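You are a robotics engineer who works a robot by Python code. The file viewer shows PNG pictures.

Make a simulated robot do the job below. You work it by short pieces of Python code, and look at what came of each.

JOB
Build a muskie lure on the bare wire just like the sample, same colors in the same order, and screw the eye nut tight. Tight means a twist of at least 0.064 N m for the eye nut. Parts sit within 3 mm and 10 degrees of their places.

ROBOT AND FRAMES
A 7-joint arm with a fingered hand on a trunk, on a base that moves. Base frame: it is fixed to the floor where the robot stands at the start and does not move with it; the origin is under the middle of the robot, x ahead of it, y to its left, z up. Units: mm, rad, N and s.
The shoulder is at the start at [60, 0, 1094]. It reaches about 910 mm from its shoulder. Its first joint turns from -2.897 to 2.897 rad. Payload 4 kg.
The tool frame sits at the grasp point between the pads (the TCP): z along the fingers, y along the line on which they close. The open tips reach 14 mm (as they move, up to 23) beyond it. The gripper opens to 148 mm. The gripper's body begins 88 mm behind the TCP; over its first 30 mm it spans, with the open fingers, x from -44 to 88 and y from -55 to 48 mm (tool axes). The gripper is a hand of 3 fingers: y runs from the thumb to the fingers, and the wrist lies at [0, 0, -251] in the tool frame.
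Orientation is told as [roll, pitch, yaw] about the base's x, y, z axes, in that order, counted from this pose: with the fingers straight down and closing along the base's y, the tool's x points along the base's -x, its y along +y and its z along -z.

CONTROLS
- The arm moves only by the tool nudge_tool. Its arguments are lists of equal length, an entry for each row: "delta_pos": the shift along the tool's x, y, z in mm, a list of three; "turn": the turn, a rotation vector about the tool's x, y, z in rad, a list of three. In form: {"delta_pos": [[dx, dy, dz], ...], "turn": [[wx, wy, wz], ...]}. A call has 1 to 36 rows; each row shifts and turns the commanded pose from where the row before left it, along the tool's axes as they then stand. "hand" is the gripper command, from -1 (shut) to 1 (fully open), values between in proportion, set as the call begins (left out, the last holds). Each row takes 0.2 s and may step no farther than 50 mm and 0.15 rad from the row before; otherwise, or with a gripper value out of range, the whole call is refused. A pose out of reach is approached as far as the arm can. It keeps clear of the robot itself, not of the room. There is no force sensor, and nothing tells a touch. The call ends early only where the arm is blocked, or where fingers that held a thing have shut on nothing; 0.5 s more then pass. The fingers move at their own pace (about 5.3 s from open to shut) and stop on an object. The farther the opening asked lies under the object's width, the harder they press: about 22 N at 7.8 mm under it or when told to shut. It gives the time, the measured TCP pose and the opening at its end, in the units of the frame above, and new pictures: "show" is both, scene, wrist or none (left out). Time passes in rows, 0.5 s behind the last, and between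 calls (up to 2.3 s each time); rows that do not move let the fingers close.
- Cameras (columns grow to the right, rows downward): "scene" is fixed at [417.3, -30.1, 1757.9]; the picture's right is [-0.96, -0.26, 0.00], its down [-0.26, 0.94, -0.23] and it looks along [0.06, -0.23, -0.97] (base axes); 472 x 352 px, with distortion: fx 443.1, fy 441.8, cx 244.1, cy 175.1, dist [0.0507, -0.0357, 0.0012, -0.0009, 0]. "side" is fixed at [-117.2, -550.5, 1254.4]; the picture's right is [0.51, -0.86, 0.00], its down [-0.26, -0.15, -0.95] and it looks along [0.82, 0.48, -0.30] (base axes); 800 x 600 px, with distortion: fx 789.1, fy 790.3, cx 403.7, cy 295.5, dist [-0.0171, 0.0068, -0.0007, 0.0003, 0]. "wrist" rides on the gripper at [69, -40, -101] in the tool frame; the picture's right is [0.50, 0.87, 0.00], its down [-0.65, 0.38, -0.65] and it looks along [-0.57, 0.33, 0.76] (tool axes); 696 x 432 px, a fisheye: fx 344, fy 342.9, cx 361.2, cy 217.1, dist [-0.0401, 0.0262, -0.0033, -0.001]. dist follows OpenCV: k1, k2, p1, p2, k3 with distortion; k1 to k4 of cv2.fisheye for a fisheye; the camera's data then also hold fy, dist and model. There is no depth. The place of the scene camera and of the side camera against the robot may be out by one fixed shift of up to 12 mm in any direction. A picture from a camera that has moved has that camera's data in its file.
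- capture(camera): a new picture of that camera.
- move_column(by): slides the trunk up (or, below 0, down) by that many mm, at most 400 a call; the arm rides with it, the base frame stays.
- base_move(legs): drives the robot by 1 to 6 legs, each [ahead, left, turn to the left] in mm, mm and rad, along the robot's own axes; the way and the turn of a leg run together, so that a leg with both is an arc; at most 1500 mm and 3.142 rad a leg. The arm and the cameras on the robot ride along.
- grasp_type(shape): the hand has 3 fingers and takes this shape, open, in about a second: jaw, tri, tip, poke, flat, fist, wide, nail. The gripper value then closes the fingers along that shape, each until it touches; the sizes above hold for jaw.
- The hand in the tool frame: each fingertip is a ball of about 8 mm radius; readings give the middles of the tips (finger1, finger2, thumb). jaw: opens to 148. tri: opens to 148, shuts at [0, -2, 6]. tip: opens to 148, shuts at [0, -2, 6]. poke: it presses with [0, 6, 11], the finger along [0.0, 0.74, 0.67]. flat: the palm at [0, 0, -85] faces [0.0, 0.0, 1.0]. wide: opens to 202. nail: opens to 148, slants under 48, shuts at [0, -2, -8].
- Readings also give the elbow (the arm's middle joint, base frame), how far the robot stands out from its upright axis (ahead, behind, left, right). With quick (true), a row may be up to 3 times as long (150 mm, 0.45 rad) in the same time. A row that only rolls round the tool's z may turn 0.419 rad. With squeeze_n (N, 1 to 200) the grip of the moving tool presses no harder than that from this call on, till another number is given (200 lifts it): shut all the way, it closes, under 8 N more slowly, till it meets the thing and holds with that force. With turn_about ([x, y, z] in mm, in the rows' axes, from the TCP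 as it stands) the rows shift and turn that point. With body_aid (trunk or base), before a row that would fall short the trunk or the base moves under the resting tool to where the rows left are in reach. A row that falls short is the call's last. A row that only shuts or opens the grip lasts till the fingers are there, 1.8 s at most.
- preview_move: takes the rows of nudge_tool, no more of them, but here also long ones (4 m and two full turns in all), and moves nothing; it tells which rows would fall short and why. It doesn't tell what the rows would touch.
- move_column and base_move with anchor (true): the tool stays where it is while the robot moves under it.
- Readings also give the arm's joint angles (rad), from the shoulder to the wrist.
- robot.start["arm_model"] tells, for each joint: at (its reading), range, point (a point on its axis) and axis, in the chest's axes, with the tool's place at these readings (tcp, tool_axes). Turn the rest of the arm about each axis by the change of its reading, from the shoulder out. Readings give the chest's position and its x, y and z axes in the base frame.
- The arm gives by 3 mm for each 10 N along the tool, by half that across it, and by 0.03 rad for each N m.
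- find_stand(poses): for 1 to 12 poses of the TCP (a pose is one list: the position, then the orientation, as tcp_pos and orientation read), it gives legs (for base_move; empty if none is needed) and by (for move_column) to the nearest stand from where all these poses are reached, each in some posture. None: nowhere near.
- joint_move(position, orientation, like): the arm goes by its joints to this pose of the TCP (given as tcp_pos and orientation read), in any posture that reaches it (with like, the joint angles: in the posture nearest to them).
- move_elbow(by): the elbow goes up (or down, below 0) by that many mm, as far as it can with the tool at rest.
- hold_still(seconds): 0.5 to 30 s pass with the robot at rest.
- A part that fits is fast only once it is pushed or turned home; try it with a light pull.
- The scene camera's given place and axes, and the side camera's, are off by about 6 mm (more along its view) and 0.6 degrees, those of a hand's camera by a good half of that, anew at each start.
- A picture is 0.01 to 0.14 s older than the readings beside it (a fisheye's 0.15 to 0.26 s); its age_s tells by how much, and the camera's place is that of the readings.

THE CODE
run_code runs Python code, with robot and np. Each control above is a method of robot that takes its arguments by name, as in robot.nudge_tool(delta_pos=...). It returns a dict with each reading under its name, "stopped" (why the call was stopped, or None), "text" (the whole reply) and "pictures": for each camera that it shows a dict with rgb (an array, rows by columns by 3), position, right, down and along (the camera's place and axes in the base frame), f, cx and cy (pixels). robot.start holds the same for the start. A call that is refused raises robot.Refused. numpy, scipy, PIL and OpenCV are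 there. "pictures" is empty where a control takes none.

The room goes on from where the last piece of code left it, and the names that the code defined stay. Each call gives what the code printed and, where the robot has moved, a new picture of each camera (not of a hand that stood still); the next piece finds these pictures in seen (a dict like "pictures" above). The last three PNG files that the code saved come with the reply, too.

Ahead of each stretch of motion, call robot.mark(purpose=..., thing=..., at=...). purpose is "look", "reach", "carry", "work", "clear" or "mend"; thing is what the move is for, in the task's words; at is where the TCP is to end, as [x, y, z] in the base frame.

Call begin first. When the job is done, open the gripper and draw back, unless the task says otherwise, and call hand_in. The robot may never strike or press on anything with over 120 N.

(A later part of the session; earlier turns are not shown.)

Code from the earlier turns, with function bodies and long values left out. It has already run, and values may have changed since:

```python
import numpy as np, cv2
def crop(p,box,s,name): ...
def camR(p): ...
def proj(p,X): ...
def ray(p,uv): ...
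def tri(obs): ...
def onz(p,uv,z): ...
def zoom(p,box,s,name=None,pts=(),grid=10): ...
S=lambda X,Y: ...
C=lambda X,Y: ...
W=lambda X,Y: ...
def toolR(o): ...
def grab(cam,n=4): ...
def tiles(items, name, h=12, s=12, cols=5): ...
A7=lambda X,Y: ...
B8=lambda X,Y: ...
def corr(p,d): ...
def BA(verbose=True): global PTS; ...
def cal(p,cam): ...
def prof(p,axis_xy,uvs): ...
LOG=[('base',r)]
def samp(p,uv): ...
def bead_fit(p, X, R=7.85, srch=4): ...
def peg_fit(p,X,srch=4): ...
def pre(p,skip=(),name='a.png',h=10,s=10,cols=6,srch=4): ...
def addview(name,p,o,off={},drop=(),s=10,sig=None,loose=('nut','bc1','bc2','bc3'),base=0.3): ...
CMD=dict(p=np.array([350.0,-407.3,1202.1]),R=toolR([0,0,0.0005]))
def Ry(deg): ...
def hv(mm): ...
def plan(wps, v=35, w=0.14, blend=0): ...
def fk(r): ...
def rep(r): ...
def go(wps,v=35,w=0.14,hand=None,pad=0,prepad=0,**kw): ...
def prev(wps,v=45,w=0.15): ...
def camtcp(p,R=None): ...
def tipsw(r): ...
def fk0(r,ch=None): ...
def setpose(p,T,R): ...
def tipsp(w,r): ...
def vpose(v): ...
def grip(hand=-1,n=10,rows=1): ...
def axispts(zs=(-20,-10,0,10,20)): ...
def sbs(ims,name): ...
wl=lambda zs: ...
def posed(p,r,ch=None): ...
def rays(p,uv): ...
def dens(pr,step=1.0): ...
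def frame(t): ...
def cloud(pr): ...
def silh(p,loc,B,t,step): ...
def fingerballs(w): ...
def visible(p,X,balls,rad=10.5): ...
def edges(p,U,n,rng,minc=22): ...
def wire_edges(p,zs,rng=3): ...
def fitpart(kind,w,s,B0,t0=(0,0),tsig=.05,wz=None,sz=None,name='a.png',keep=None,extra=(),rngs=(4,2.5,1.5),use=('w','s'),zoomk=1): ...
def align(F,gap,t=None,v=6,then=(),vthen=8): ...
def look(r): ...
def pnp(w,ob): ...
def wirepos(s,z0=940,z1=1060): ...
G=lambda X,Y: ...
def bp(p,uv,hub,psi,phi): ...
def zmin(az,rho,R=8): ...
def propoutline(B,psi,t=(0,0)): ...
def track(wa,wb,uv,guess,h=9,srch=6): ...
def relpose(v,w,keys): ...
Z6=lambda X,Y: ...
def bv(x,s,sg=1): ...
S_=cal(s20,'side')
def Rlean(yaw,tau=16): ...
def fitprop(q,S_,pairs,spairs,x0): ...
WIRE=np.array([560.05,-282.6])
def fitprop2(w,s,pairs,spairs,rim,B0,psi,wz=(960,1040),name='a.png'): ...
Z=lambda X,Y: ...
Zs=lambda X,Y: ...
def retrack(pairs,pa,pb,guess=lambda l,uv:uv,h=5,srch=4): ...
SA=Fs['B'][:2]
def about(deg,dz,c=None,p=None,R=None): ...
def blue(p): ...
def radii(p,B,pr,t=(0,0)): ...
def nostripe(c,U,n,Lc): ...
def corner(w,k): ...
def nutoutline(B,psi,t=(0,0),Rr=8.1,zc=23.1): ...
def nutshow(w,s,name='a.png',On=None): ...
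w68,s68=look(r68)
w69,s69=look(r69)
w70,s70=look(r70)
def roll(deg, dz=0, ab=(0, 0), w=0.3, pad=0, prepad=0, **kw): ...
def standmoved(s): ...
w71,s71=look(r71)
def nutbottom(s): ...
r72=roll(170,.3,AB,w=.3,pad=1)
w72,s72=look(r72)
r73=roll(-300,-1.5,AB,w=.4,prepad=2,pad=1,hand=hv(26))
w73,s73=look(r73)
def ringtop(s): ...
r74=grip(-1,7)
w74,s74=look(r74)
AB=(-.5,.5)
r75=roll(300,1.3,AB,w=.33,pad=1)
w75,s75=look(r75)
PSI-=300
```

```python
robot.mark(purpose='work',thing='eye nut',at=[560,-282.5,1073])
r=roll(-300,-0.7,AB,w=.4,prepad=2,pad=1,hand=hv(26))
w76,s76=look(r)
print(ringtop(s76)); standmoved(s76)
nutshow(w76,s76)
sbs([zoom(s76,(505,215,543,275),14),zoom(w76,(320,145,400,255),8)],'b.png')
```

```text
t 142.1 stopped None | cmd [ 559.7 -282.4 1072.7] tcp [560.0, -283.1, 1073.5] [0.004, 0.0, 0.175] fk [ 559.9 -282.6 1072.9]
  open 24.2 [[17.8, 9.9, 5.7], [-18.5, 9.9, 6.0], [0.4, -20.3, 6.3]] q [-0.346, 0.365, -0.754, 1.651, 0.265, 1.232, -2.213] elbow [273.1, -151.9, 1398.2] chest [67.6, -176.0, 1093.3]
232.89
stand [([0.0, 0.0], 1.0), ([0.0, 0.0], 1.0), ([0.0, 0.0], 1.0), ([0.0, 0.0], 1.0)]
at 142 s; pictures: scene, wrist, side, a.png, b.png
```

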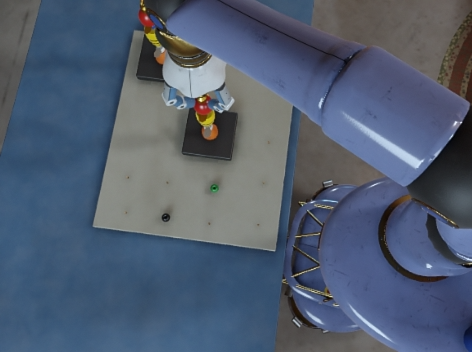

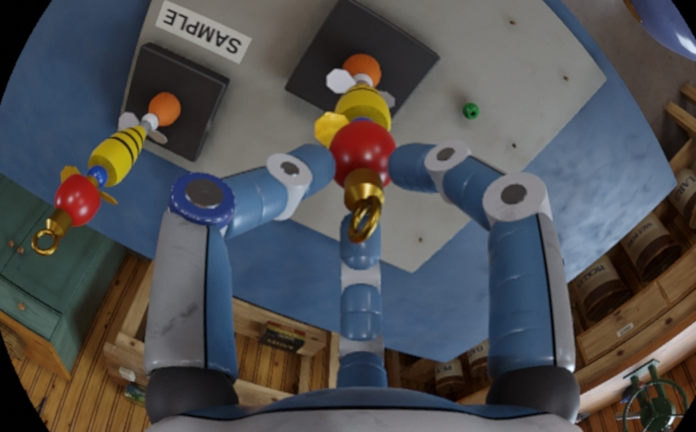

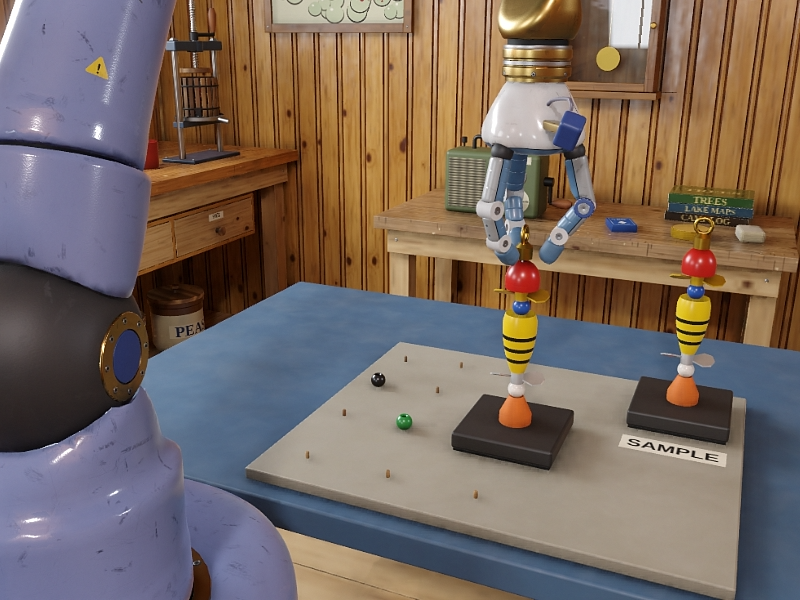

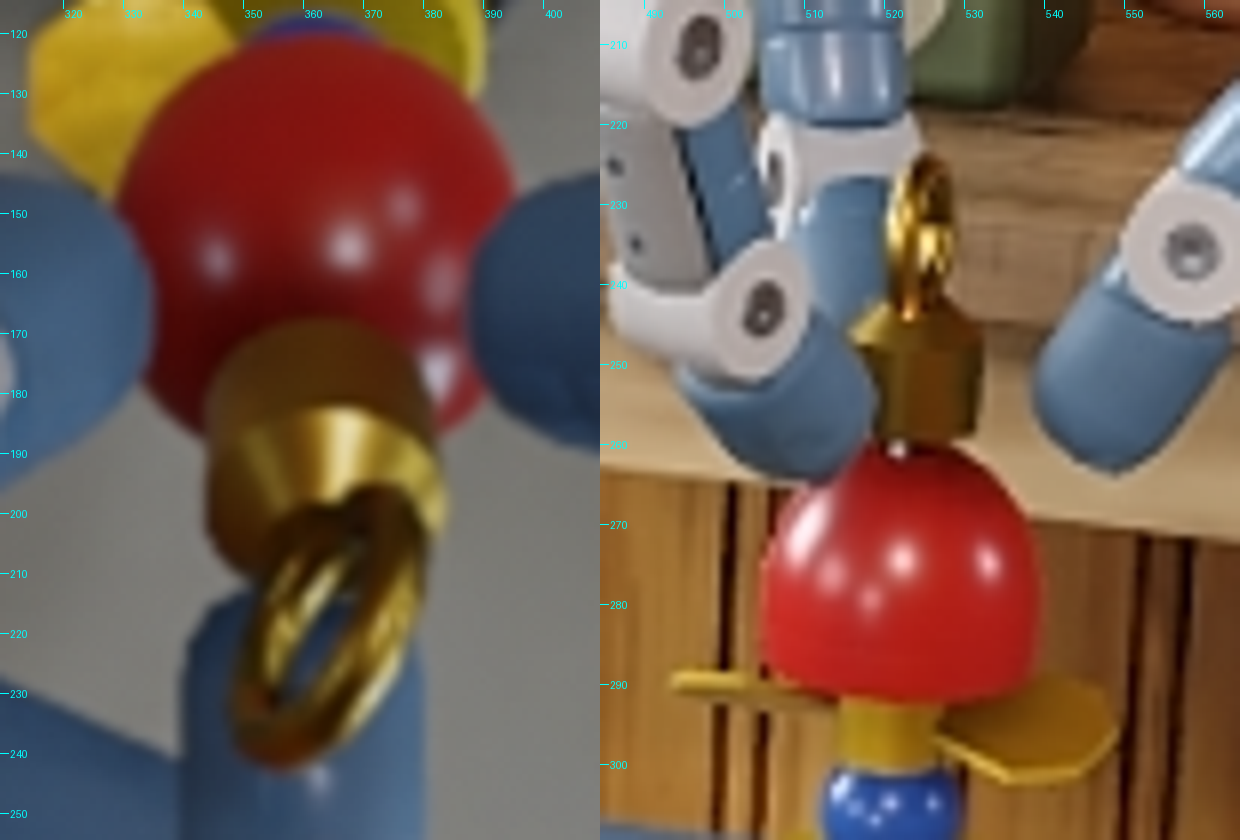

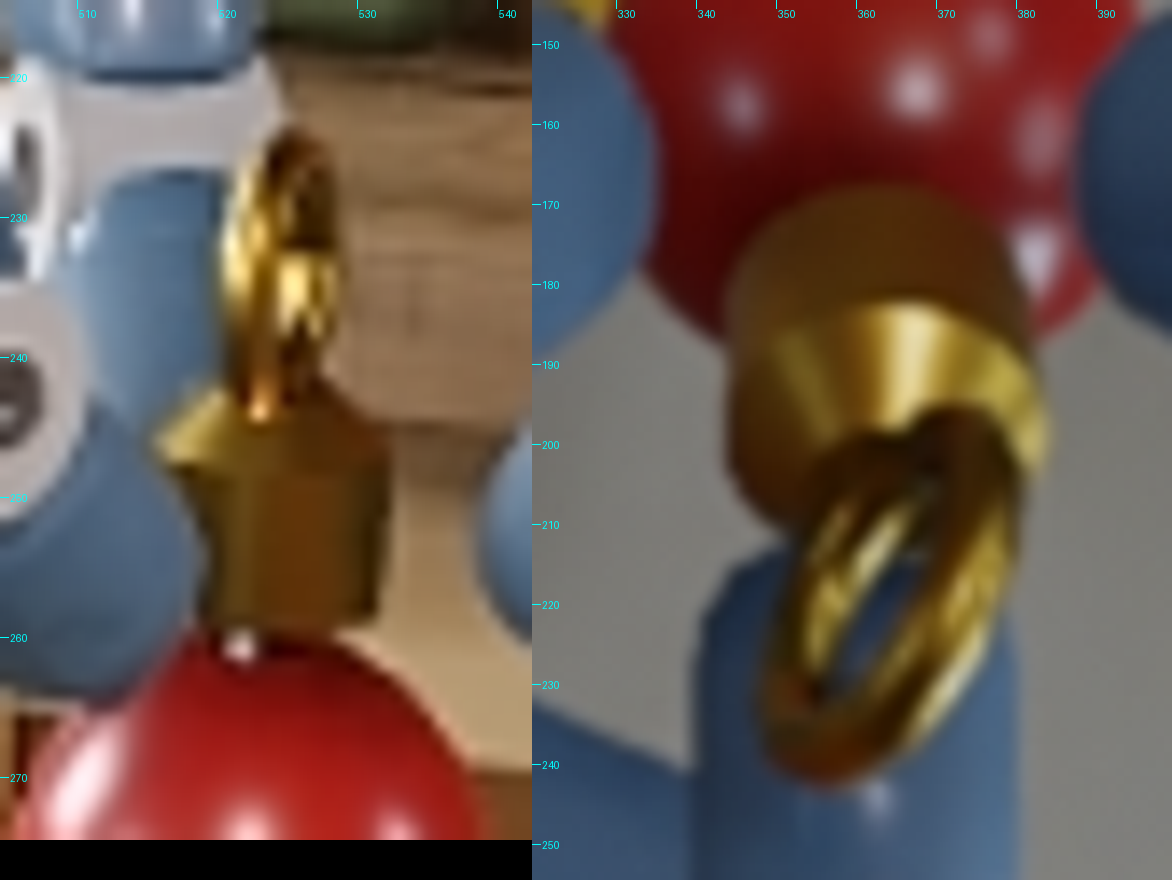

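```python
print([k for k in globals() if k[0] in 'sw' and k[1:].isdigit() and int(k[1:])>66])
print(proj(S_,np.array([np.r_[WIRE,1057],np.r_[WIRE,1058],np.r_[SA[:2],1057],np.r_[SA[:2],1058]])))
sbs([zoom(s73,(503,215,545,300),9),zoom(s76,(503,215,545,300),9),zoom(s76,(681,208,719,285),10)],'a.png')
```

```text
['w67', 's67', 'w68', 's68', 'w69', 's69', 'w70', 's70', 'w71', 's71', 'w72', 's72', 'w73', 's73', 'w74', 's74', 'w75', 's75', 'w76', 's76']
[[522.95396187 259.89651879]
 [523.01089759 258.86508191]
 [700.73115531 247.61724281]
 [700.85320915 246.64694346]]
at 142 s; pictures: a.png
```

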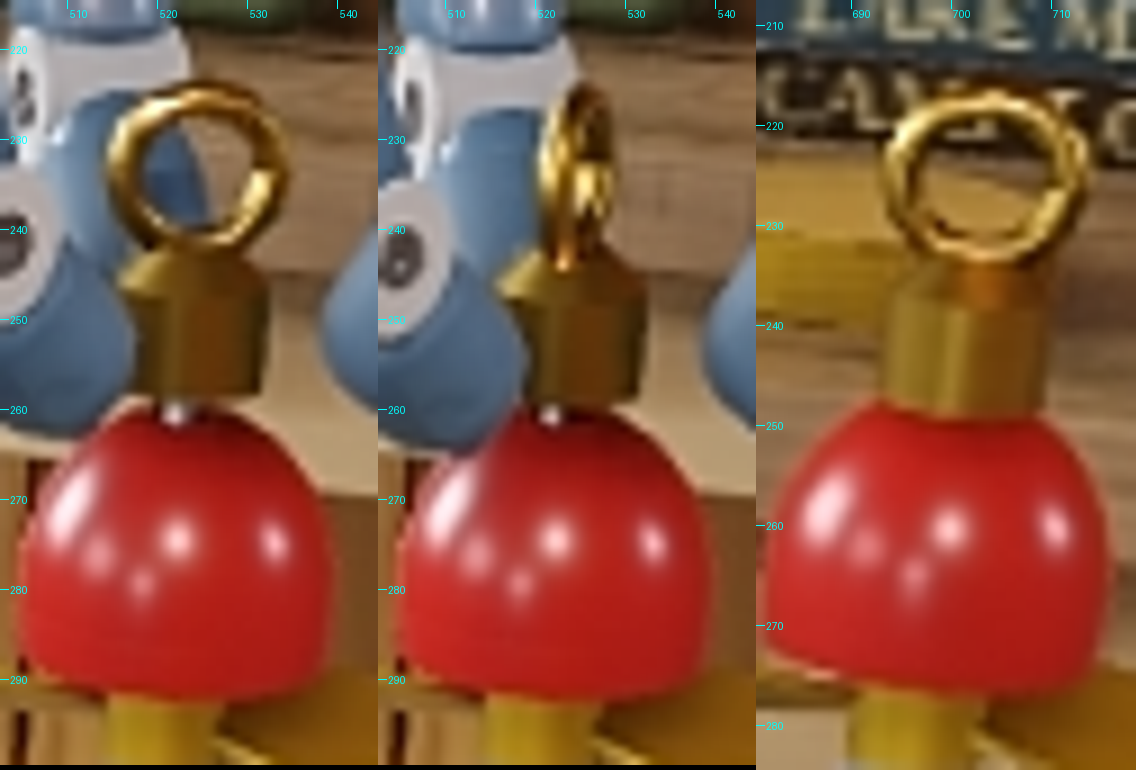

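```python
r=grip(-1,7)
w77,s77=look(r)
r=roll(300,1.4,AB,w=.33,pad=1)
w78,s78=look(r)
standmoved(s78)
sbs([zoom(w77,(320,145,400,255),6),zoom(w78,(320,145,400,255),6),zoom(s78,(503,215,545,300),8)],'a.png')
```

```text
t 143.2 stopped None | cmd [ 559.7 -282.4 1072.7] tcp [560.2, -283.0, 1073.0] [0.004, 0.001, 0.173] fk [ 560.1 -282.3 1072.1]
  open 9.9 [[11.4, 6.0, 6.4], [-12.3, 7.4, 5.8], [0.1, -12.4, 5.9]] q [-0.346, 0.365, -0.754, 1.653, 0.267, 1.23, -2.21] elbow [273.1, -151.9, 1398.2] chest [67.8, -176.0, 1093.2]
t 147.3 stopped None | cmd [ 560.4 -282.5 1071.3] tcp [561.0, -284.1, 1072.8] [-0.002, -0.002, 1.217] fk [ 561.  -284.4 1071.7]
  open 9.0 [[11.8, 6.5, 5.8], [-12.3, 7.4, 5.8], [0.1, -12.4, 5.9]] q [-0.674, 1.077, -1.773, 1.651, 1.061, 1.709, 2.431] elbow [378.2, -21.6, 1261.8] chest [66.8, -177.1, 1093.6]
stand [([0.0, 0.0], 1.0), ([0.0, 0.0], 1.0), ([0.0, 0.0], 1.0), ([0.0, 0.0], 1.0)]
at 147 s; pictures: scene, wrist, side, a.png
```

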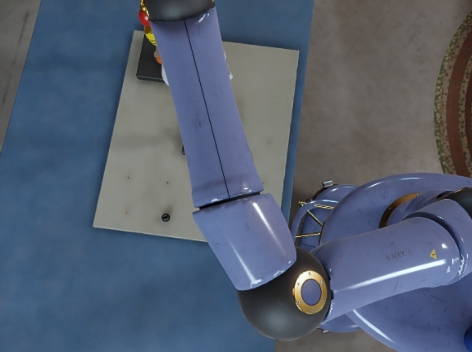

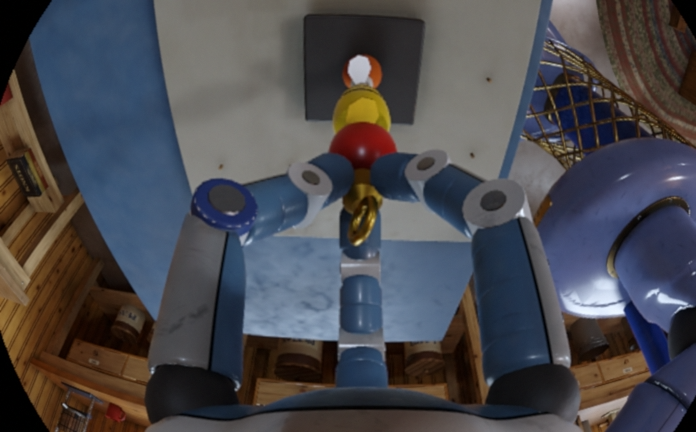

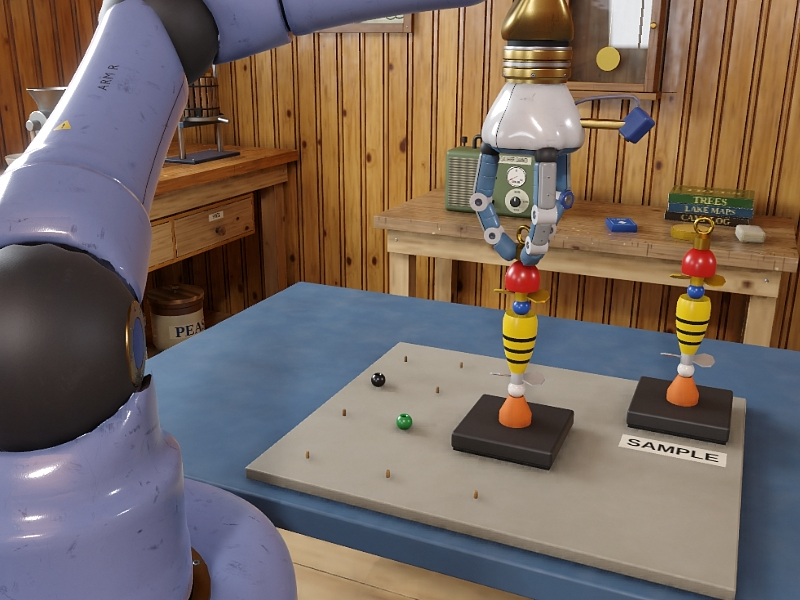

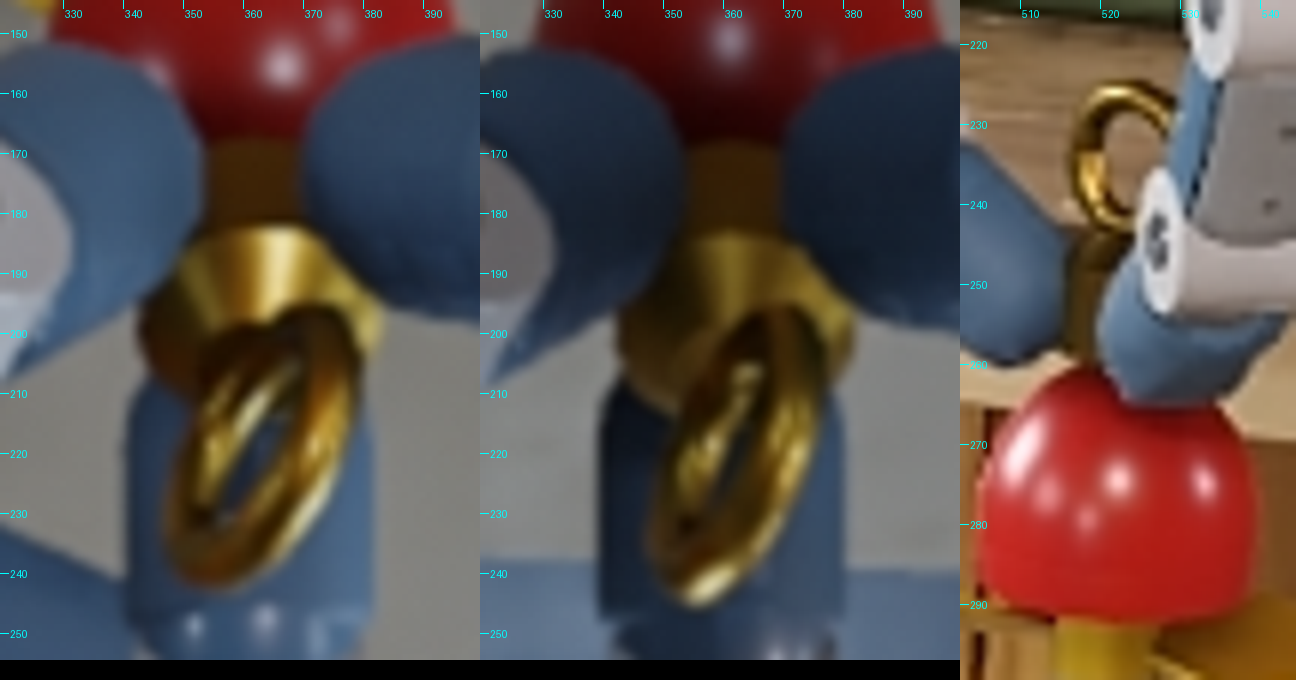

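```python
r=roll(-300,-0.6,AB,w=.4,prepad=2,pad=1,hand=hv(26))
w79,s79=look(r)
print(ringtop(s79)); standmoved(s79)
sbs([zoom(s76,(503,215,545,300),9),zoom(s79,(503,215,545,300),9),zoom(s79,(681,208,719,285),10)],'a.png')
nutshow(w79,s79,'b.png')
```

```text
t 152.1 stopped None | cmd [ 559.7 -282.4 1071.9] tcp [559.8, -282.9, 1071.3] [0.002, 0.001, 0.175] fk [ 558.8 -283.6 1070.5]
  open 25.3 [[17.5, 10.6, 6.1], [-17.8, 11.6, 5.4], [-0.2, -21.2, 5.9]] q [-0.356, 0.372, -0.768, 1.655, 0.272, 1.229, -2.217] elbow [277.4, -150.4, 1396.2] chest [66.9, -176.9, 1093.4]
226.65
stand [([0.0, 0.0], 1.0), ([0.0, 0.0], 1.0), ([0.0, 0.0], 1.0), ([0.0, 0.0], 1.0)]
at 152 s; pictures: scene, wrist, side, a.png, b.png
```

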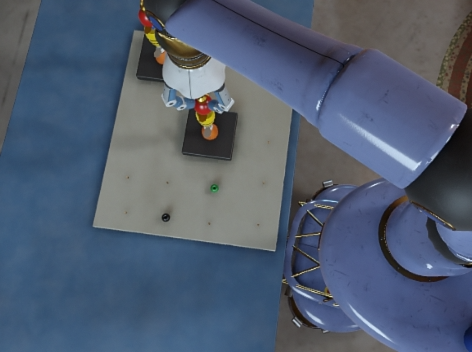

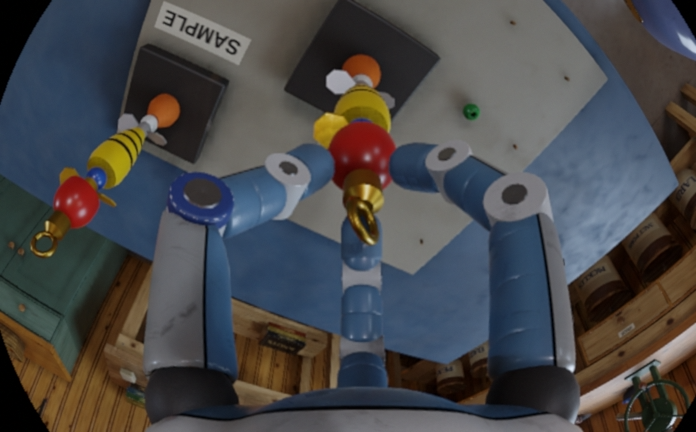

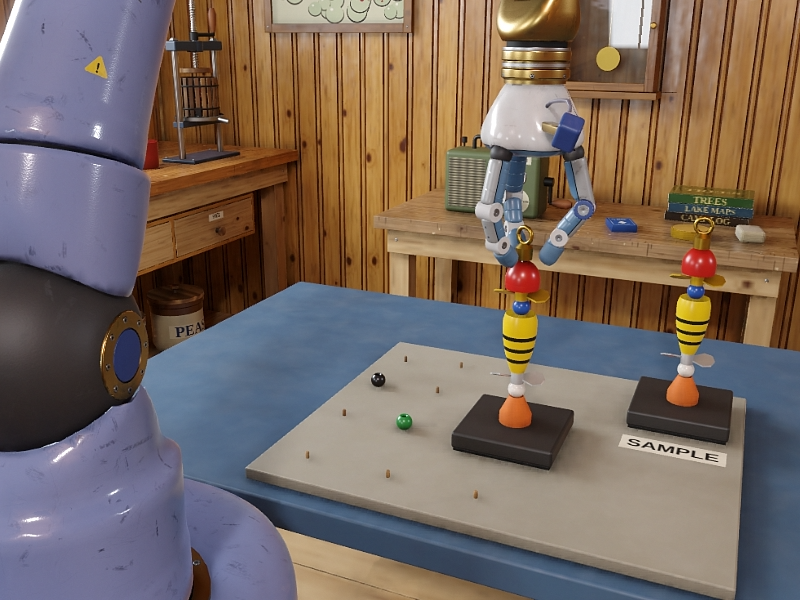

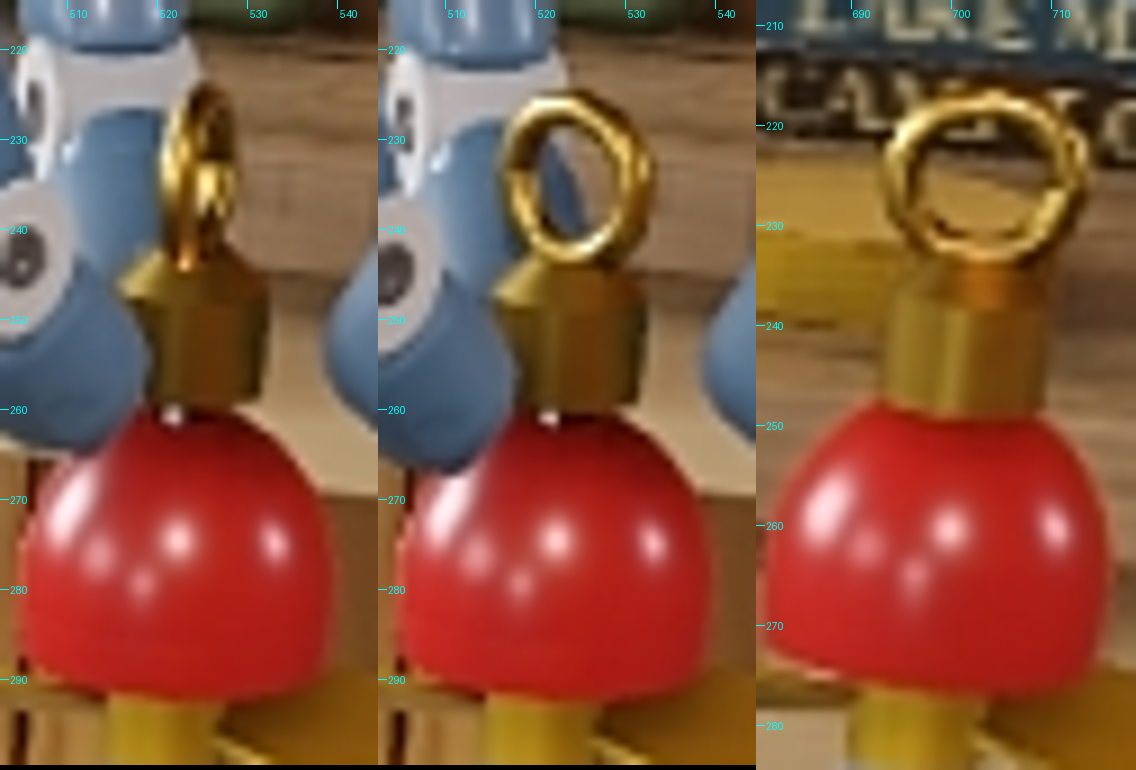

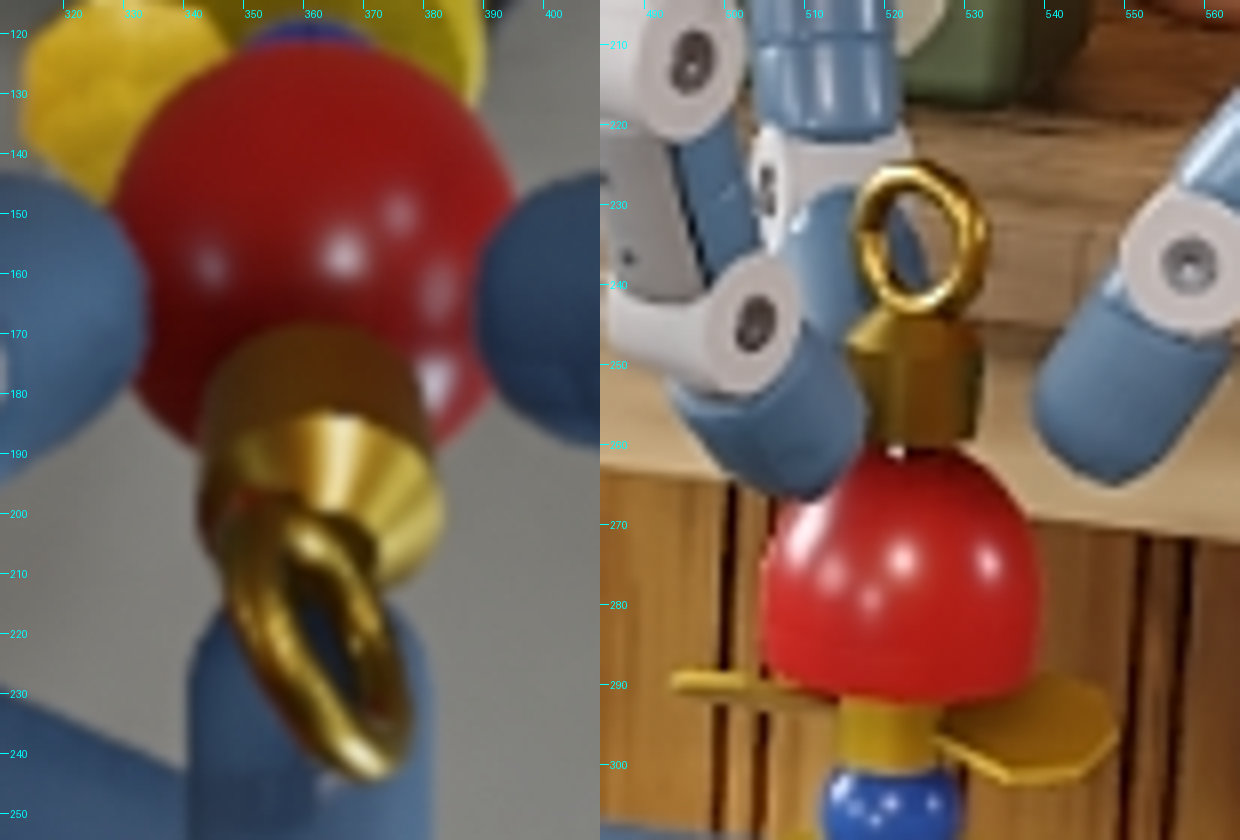

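```python
def grip2(up=0,n=7,rows=2):
    dp=[[0,0,-float(up)]]+[[0,0,0]]*rows if up else [[0,0,0]]
    r=robot.nudge_tool(delta_pos=dp,turn=[[0,0,0]]*len(dp),hand=-1,squeeze_n=n); CMD['p']=CMD['p']+[0,0,up]
    r['cmd']=(CMD['p'].copy(),CMD['R'].copy()); LOG.append(('grip',r)); rep(r); return r
r=grip2(1.2,7)
w80,s80=look(r)
if r['stopped'] is None and 7<r['opening']<12.5 if 'opening' in r else True:
    r=roll(300,1.4,AB,w=.33,pad=1)
    w81,s81=look(r)
    standmoved(s81)
    sbs([zoom(w80,(320,145,400,255),6),zoom(w81,(320,145,400,255),6),zoom(s81,(503,215,545,300),8)],'a.png')
else: nutshow(w80,s80)
```

```text
t 153.2 stopped None | cmd [ 559.7 -282.4 1073.1] tcp [559.8, -283.3, 1074.1] [0.002, 0.001, 0.175] fk [ 559.1 -283.8 1071. ]
  open 8.7 [[11.6, 7.5, 6.9], [-12.9, 7.5, 6.0], [-0.4, -12.1, 6.2]] q [-0.356, 0.372, -0.768, 1.653, 0.271, 1.23, -2.215] elbow [277.4, -150.4, 1396.2] chest [66.8, -176.9, 1093.3]
t 157.0 stopped None | cmd [ 560.4 -282.5 1071.7] tcp [560.7, -283.7, 1070.9] [0.0, 0.004, 1.219] fk [ 561.3 -283.9 1072.2]
  open 10.5 [[11.2, 7.2, 6.1], [-12.9, 7.5, 6.0], [-0.4, -12.1, 6.2]] q [-0.677, 1.08, -1.775, 1.651, 1.058, 1.709, 2.433] elbow [379.9, -19.0, 1260.9] chest [67.6, -177.0, 1094.4]
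stand [([0.0, 0.0], 1.0), ([0.0, 0.0], 0.99), ([0.2, 0.0], 1.0), ([0.0, 0.0], 1.0)]
at 157 s; pictures: scene, wrist, side, a.png
```

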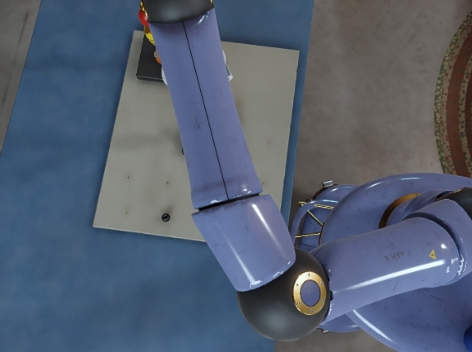

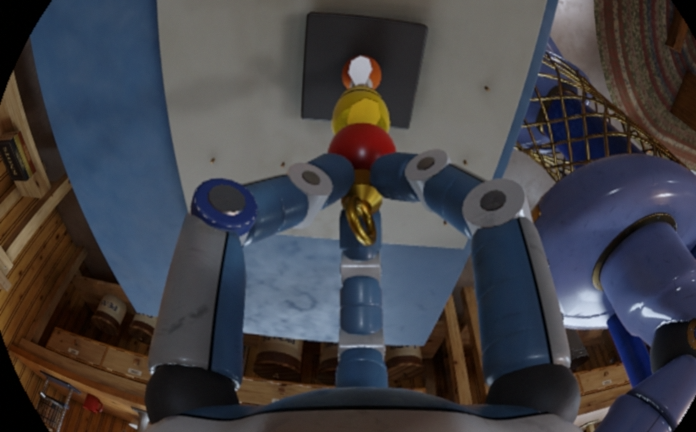

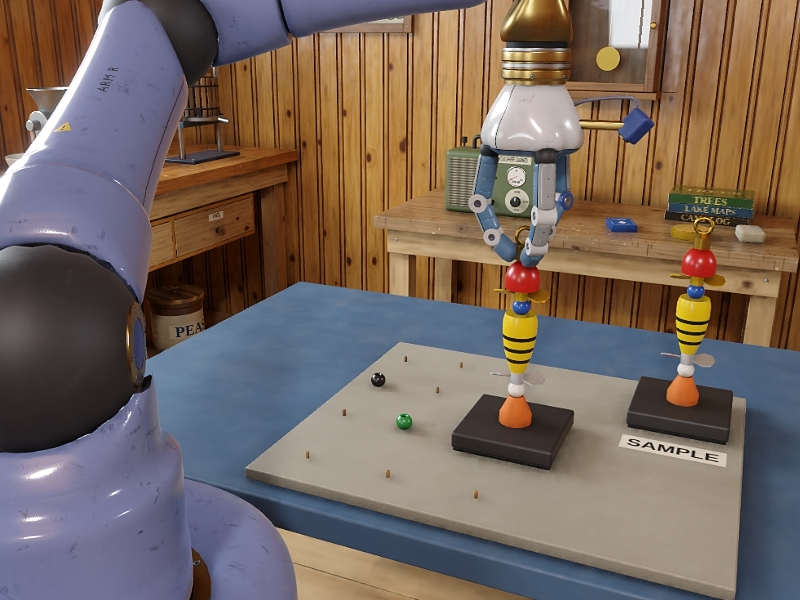

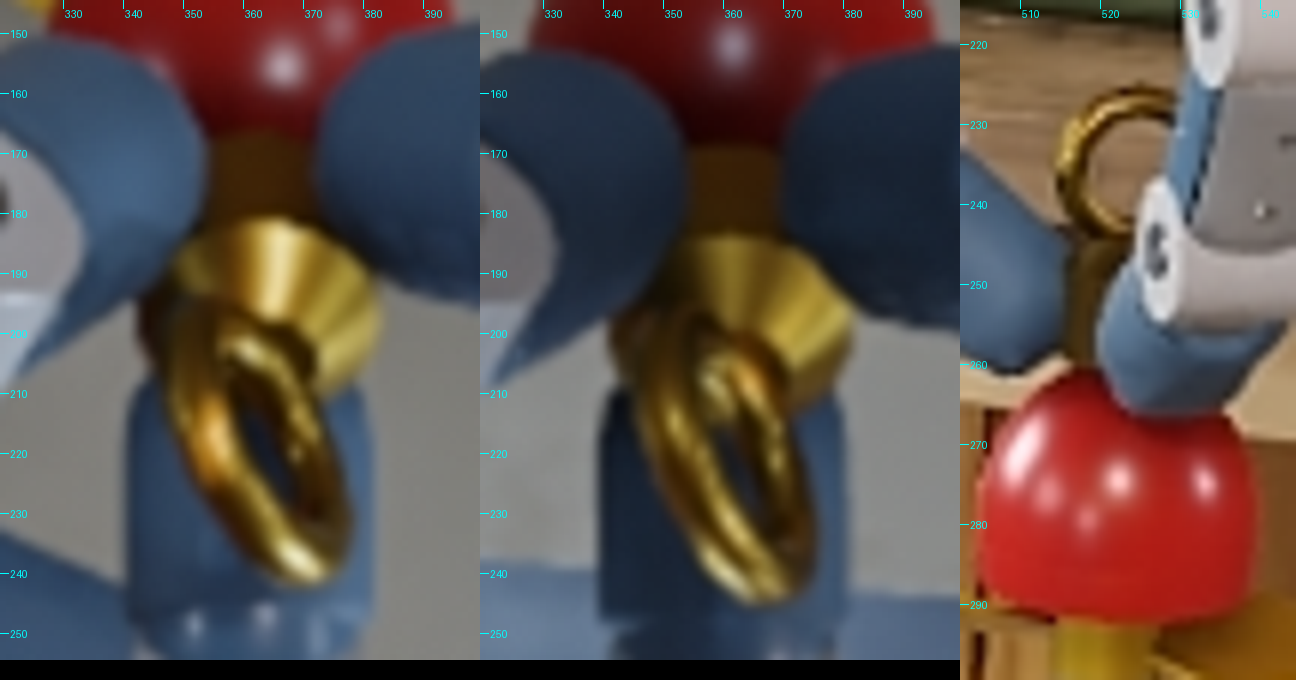

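```python
r=roll(-300,-0.7,AB,w=.4,prepad=2,pad=1,hand=hv(26))
w82,s82=look(r)
print(ringtop(s82)); standmoved(s82)
sbs([zoom(s79,(503,215,545,300),9),zoom(s82,(503,215,545,300),9),zoom(s82,(681,208,719,285),10)],'a.png')
nutshow(w82,s82,'b.png')
```

```text
t 161.7 stopped None | cmd [ 559.7 -282.4 1072.4] tcp [559.9, -282.8, 1072.5] [-0.001, 0.003, 0.176] fk [ 560.7 -282.9 1072.1]
  open 25.3 [[17.4, 10.7, 6.0], [-18.4, 11.3, 5.4], [-0.2, -21.7, 6.3]] q [-0.339, 0.365, -0.74, 1.653, 0.258, 1.225, -2.204] elbow [272.1, -152.4, 1397.1] chest [67.6, -176.9, 1094.4]
227.58
stand [([0.0, 0.0], 1.0), ([0.0, 0.0], 0.99), ([0.2, 0.0], 1.0), ([0.0, 0.0], 1.0)]
at 162 s; pictures: scene, wrist, side, a.png, b.png
```

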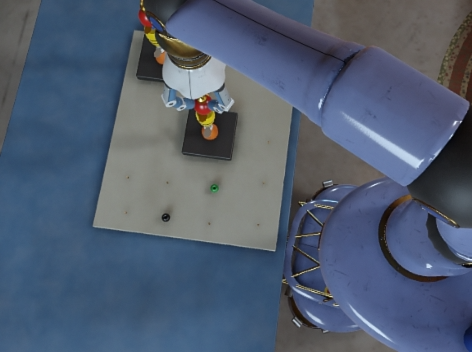

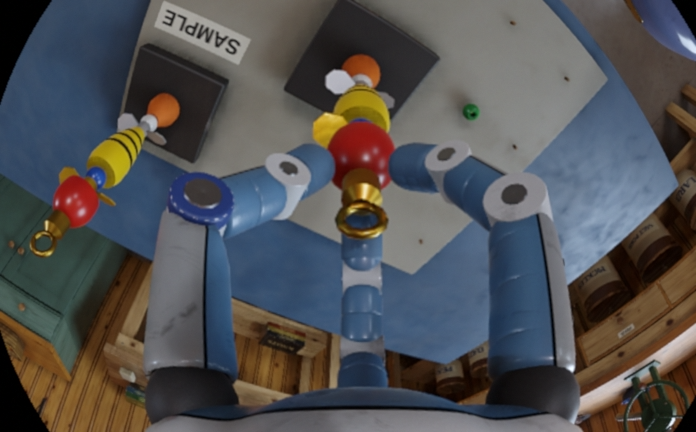

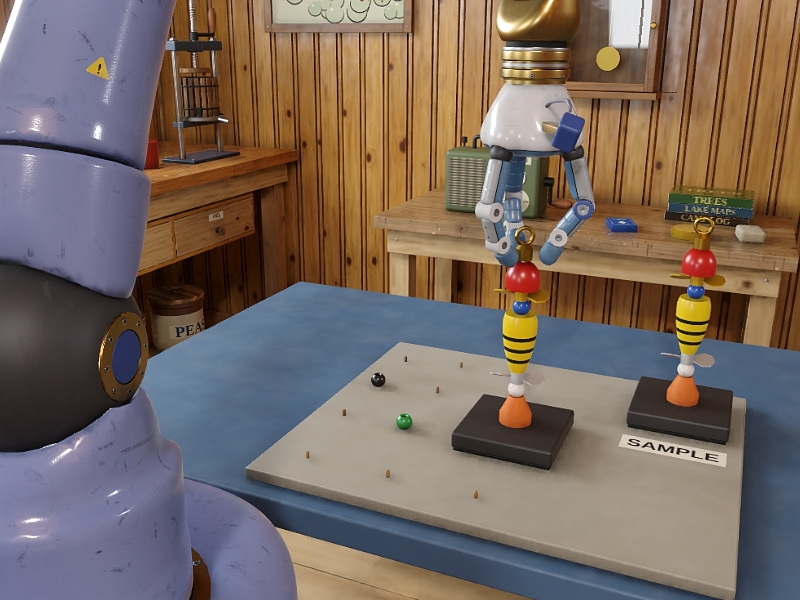

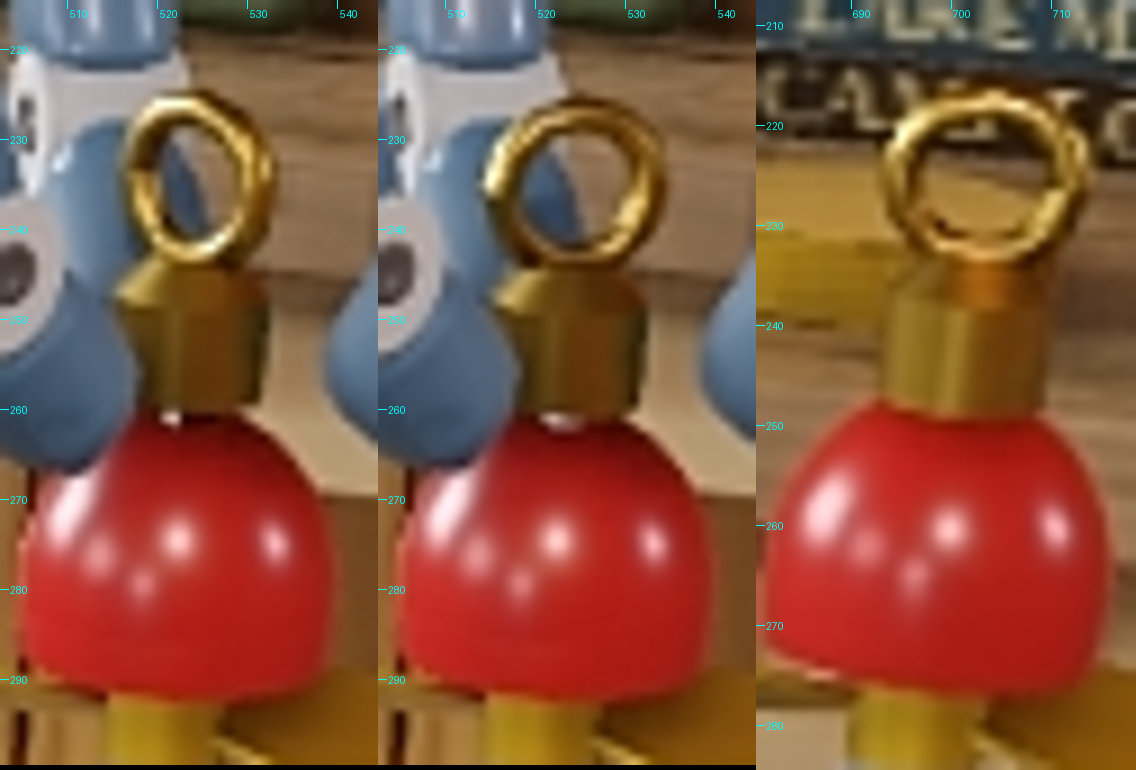

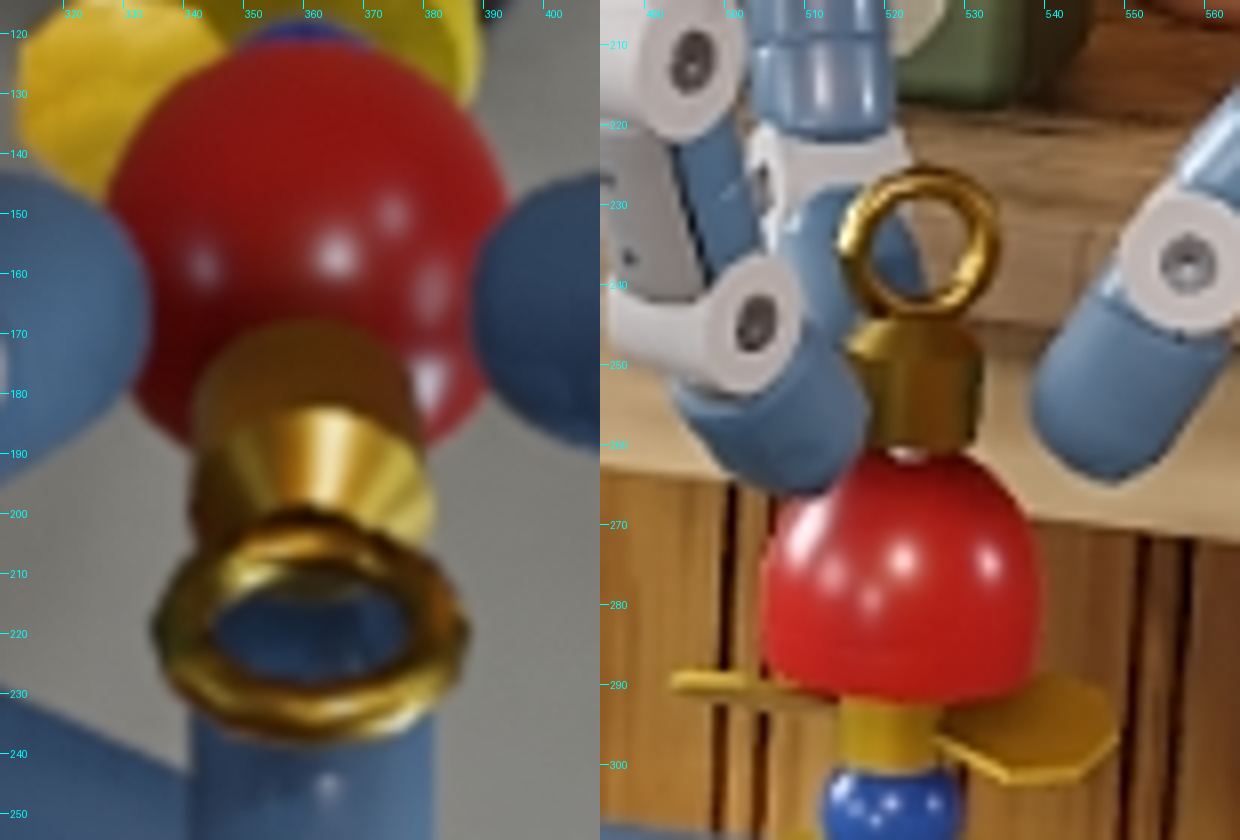

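```python
r=grip(-1,7)
w83,s83=look(r)
r=roll(300,1.3,AB,w=.33,pad=1)
w84,s84=look(r)
standmoved(s84)
sbs([zoom(w83,(320,145,400,255),6),zoom(w84,(320,145,400,255),6),zoom(s84,(503,215,545,300),8)],'a.png')
```

```text
t 163.0 stopped None | cmd [ 559.7 -282.4 1072.4] tcp [560.0, -282.5, 1072.2] [0.002, 0.001, 0.172] fk [ 560.1 -282.6 1071.7]
  open 10.0 [[10.7, 6.9, 5.8], [-13.7, 7.5, 6.5], [-0.1, -12.7, 5.1]] q [-0.34, 0.365, -0.742, 1.655, 0.26, 1.225, -2.201] elbow [272.1, -152.4, 1397.1] chest [67.6, -176.8, 1094.4]
t 167.1 stopped None | cmd [ 560.4 -282.5 1071.1] tcp [559.5, -283.1, 1071.1] [-0.004, 0.001, 1.218] fk [ 560.8 -283.8 1071.2]
  open 10.0 [[11.0, 8.0, 5.7], [-10.1, 9.8, 5.6], [-0.1, -12.7, 5.1]] q [-0.679, 1.08, -1.773, 1.658, 1.061, 1.703, 2.431] elbow [376.9, -17.5, 1259.0] chest [67.2, -176.9, 1094.9]
stand [([0.0, 0.0], 1.0), ([0.0, 0.0], 0.99), ([0.2, 0.0], 1.0), ([0.0, 0.0], 1.0)]
at 167 s; pictures: scene, wrist, side, a.png
```

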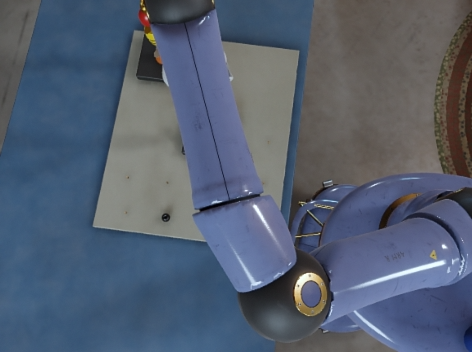

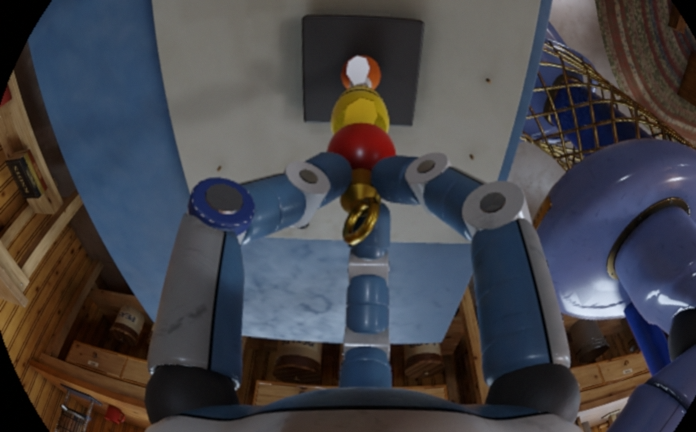

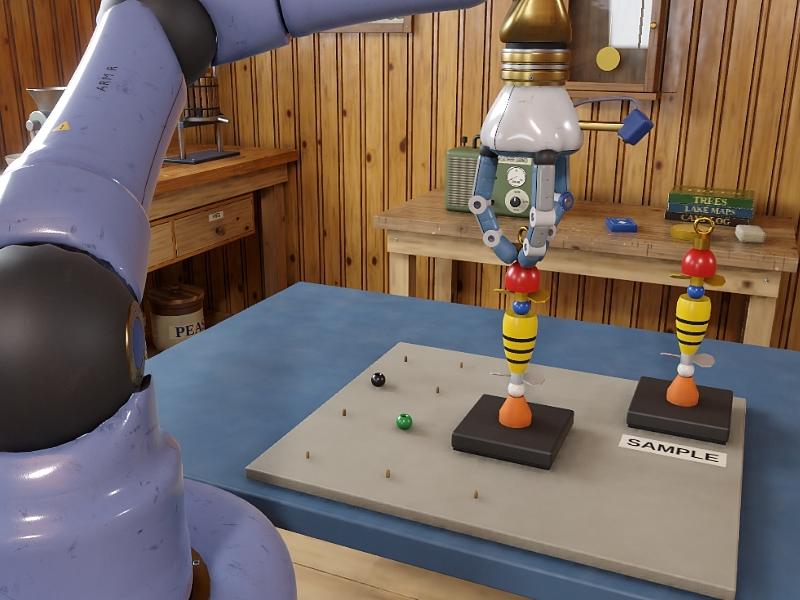

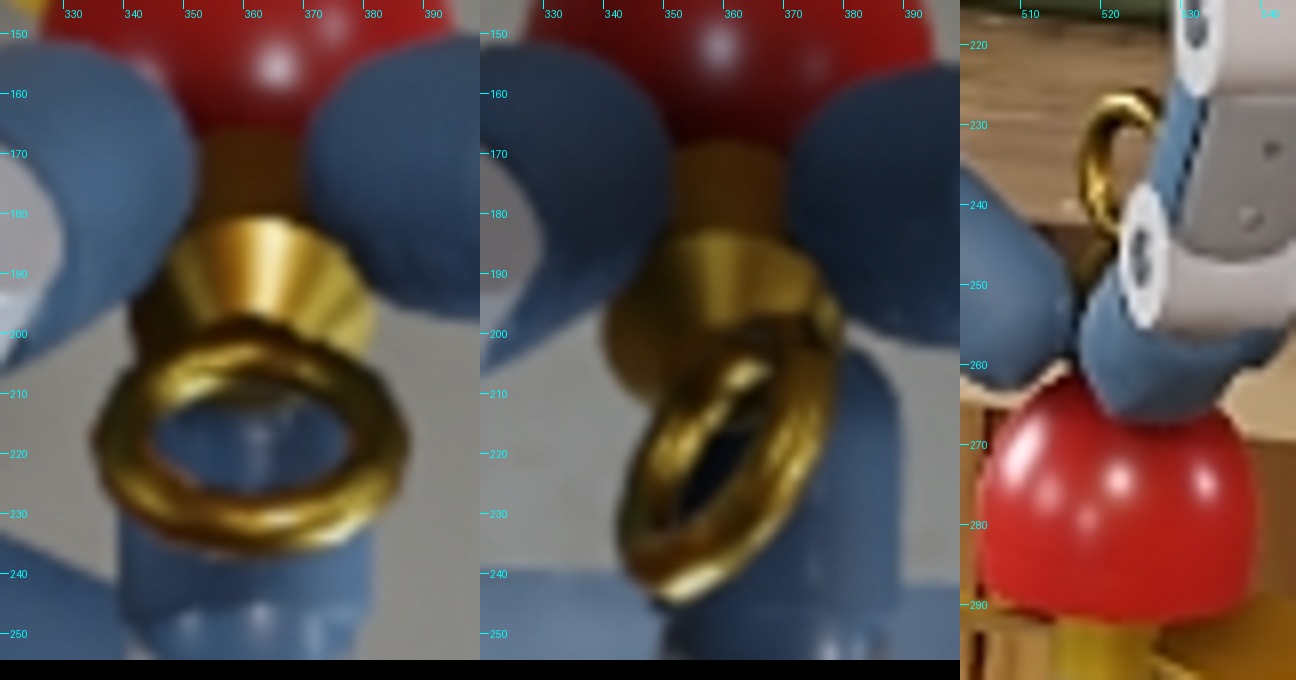

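```python
print([ (j.get('range')) for j in robot.start['arm_model']['joints']] if 'joints' in robot.start['arm_model'] else robot.start['arm_model'])
w85,s85=look(r)
ims=[]
for psi in (55,62,69):
    On=nutoutline(np.r_[WIRE,1057.3],psi)
    ims.append(zoom(s85,(505,218,545,270),10,pts=proj(S_,On)))
sbs(ims,'a.png')
ims=[]
for psi in (55,62,69):
    On=nutoutline(np.r_[WIRE,1057.3],psi)
    ims.append(zoom(w85,(325,160,395,255),6,pts=proj(w85,On)))
sbs(ims,'b.png')
pv=robot.preview_move(delta_pos=[[0,0,0]]*6,turn=[[0,0,.1]]*6); print(pv['text'])
```

```text
{'at': [-0.49253, -0.30159, -1.01892, 1.74358, -0.25569, 1.55945, -2.07345], 'range': [[-2.86234, 2.86234], [-1.46608, 2.05949], [-2.56563, 2.56563], [0.03491, 2.56563], [-2.86234, 2.86234], [-2.00713, 2.00713], [-3.00197, 3.00197]], 'point': [[60.0, 0.0, -161.7], [60.0, 0.0, 0.2], [33.6, -14.2, 96.6], [2.8, -66.0, 327.3], [89.3, -124.2, 361.5], [282.0, -230.1, 359.1], [282.1, -230.1, 289.1]], 'axis': [[0.0, 0.0, -1.0], [-0.4729, 0.8811, 0.0], [-0.2617, -0.1404, 0.9549], [0.4685, 0.8465, 0.2529], [0.8762, -0.4818, -0.0107], [0.4818, 0.8763, 0.0], [0.0005, -0.0003, -1.0]], 'slides': [False, False, False, False, False, False, False], 'tcp': [282.2, -230.2, 108.5], 'tool_axes': [[-1.0, 0.0001, -0.0005], [0.0001, 1.0, -0.0003], [0.0005, -0.0003, -1.0]]}
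every row is in reach
fingertips at the last pose, as now bent (base frame): [[548.0, -282.0, 1064.0], [563.0, -269.0, 1064.0], [568.0, -293.0, 1064.0]]
at 167 s; pictures: scene, wrist, side, a.png, b.png
```

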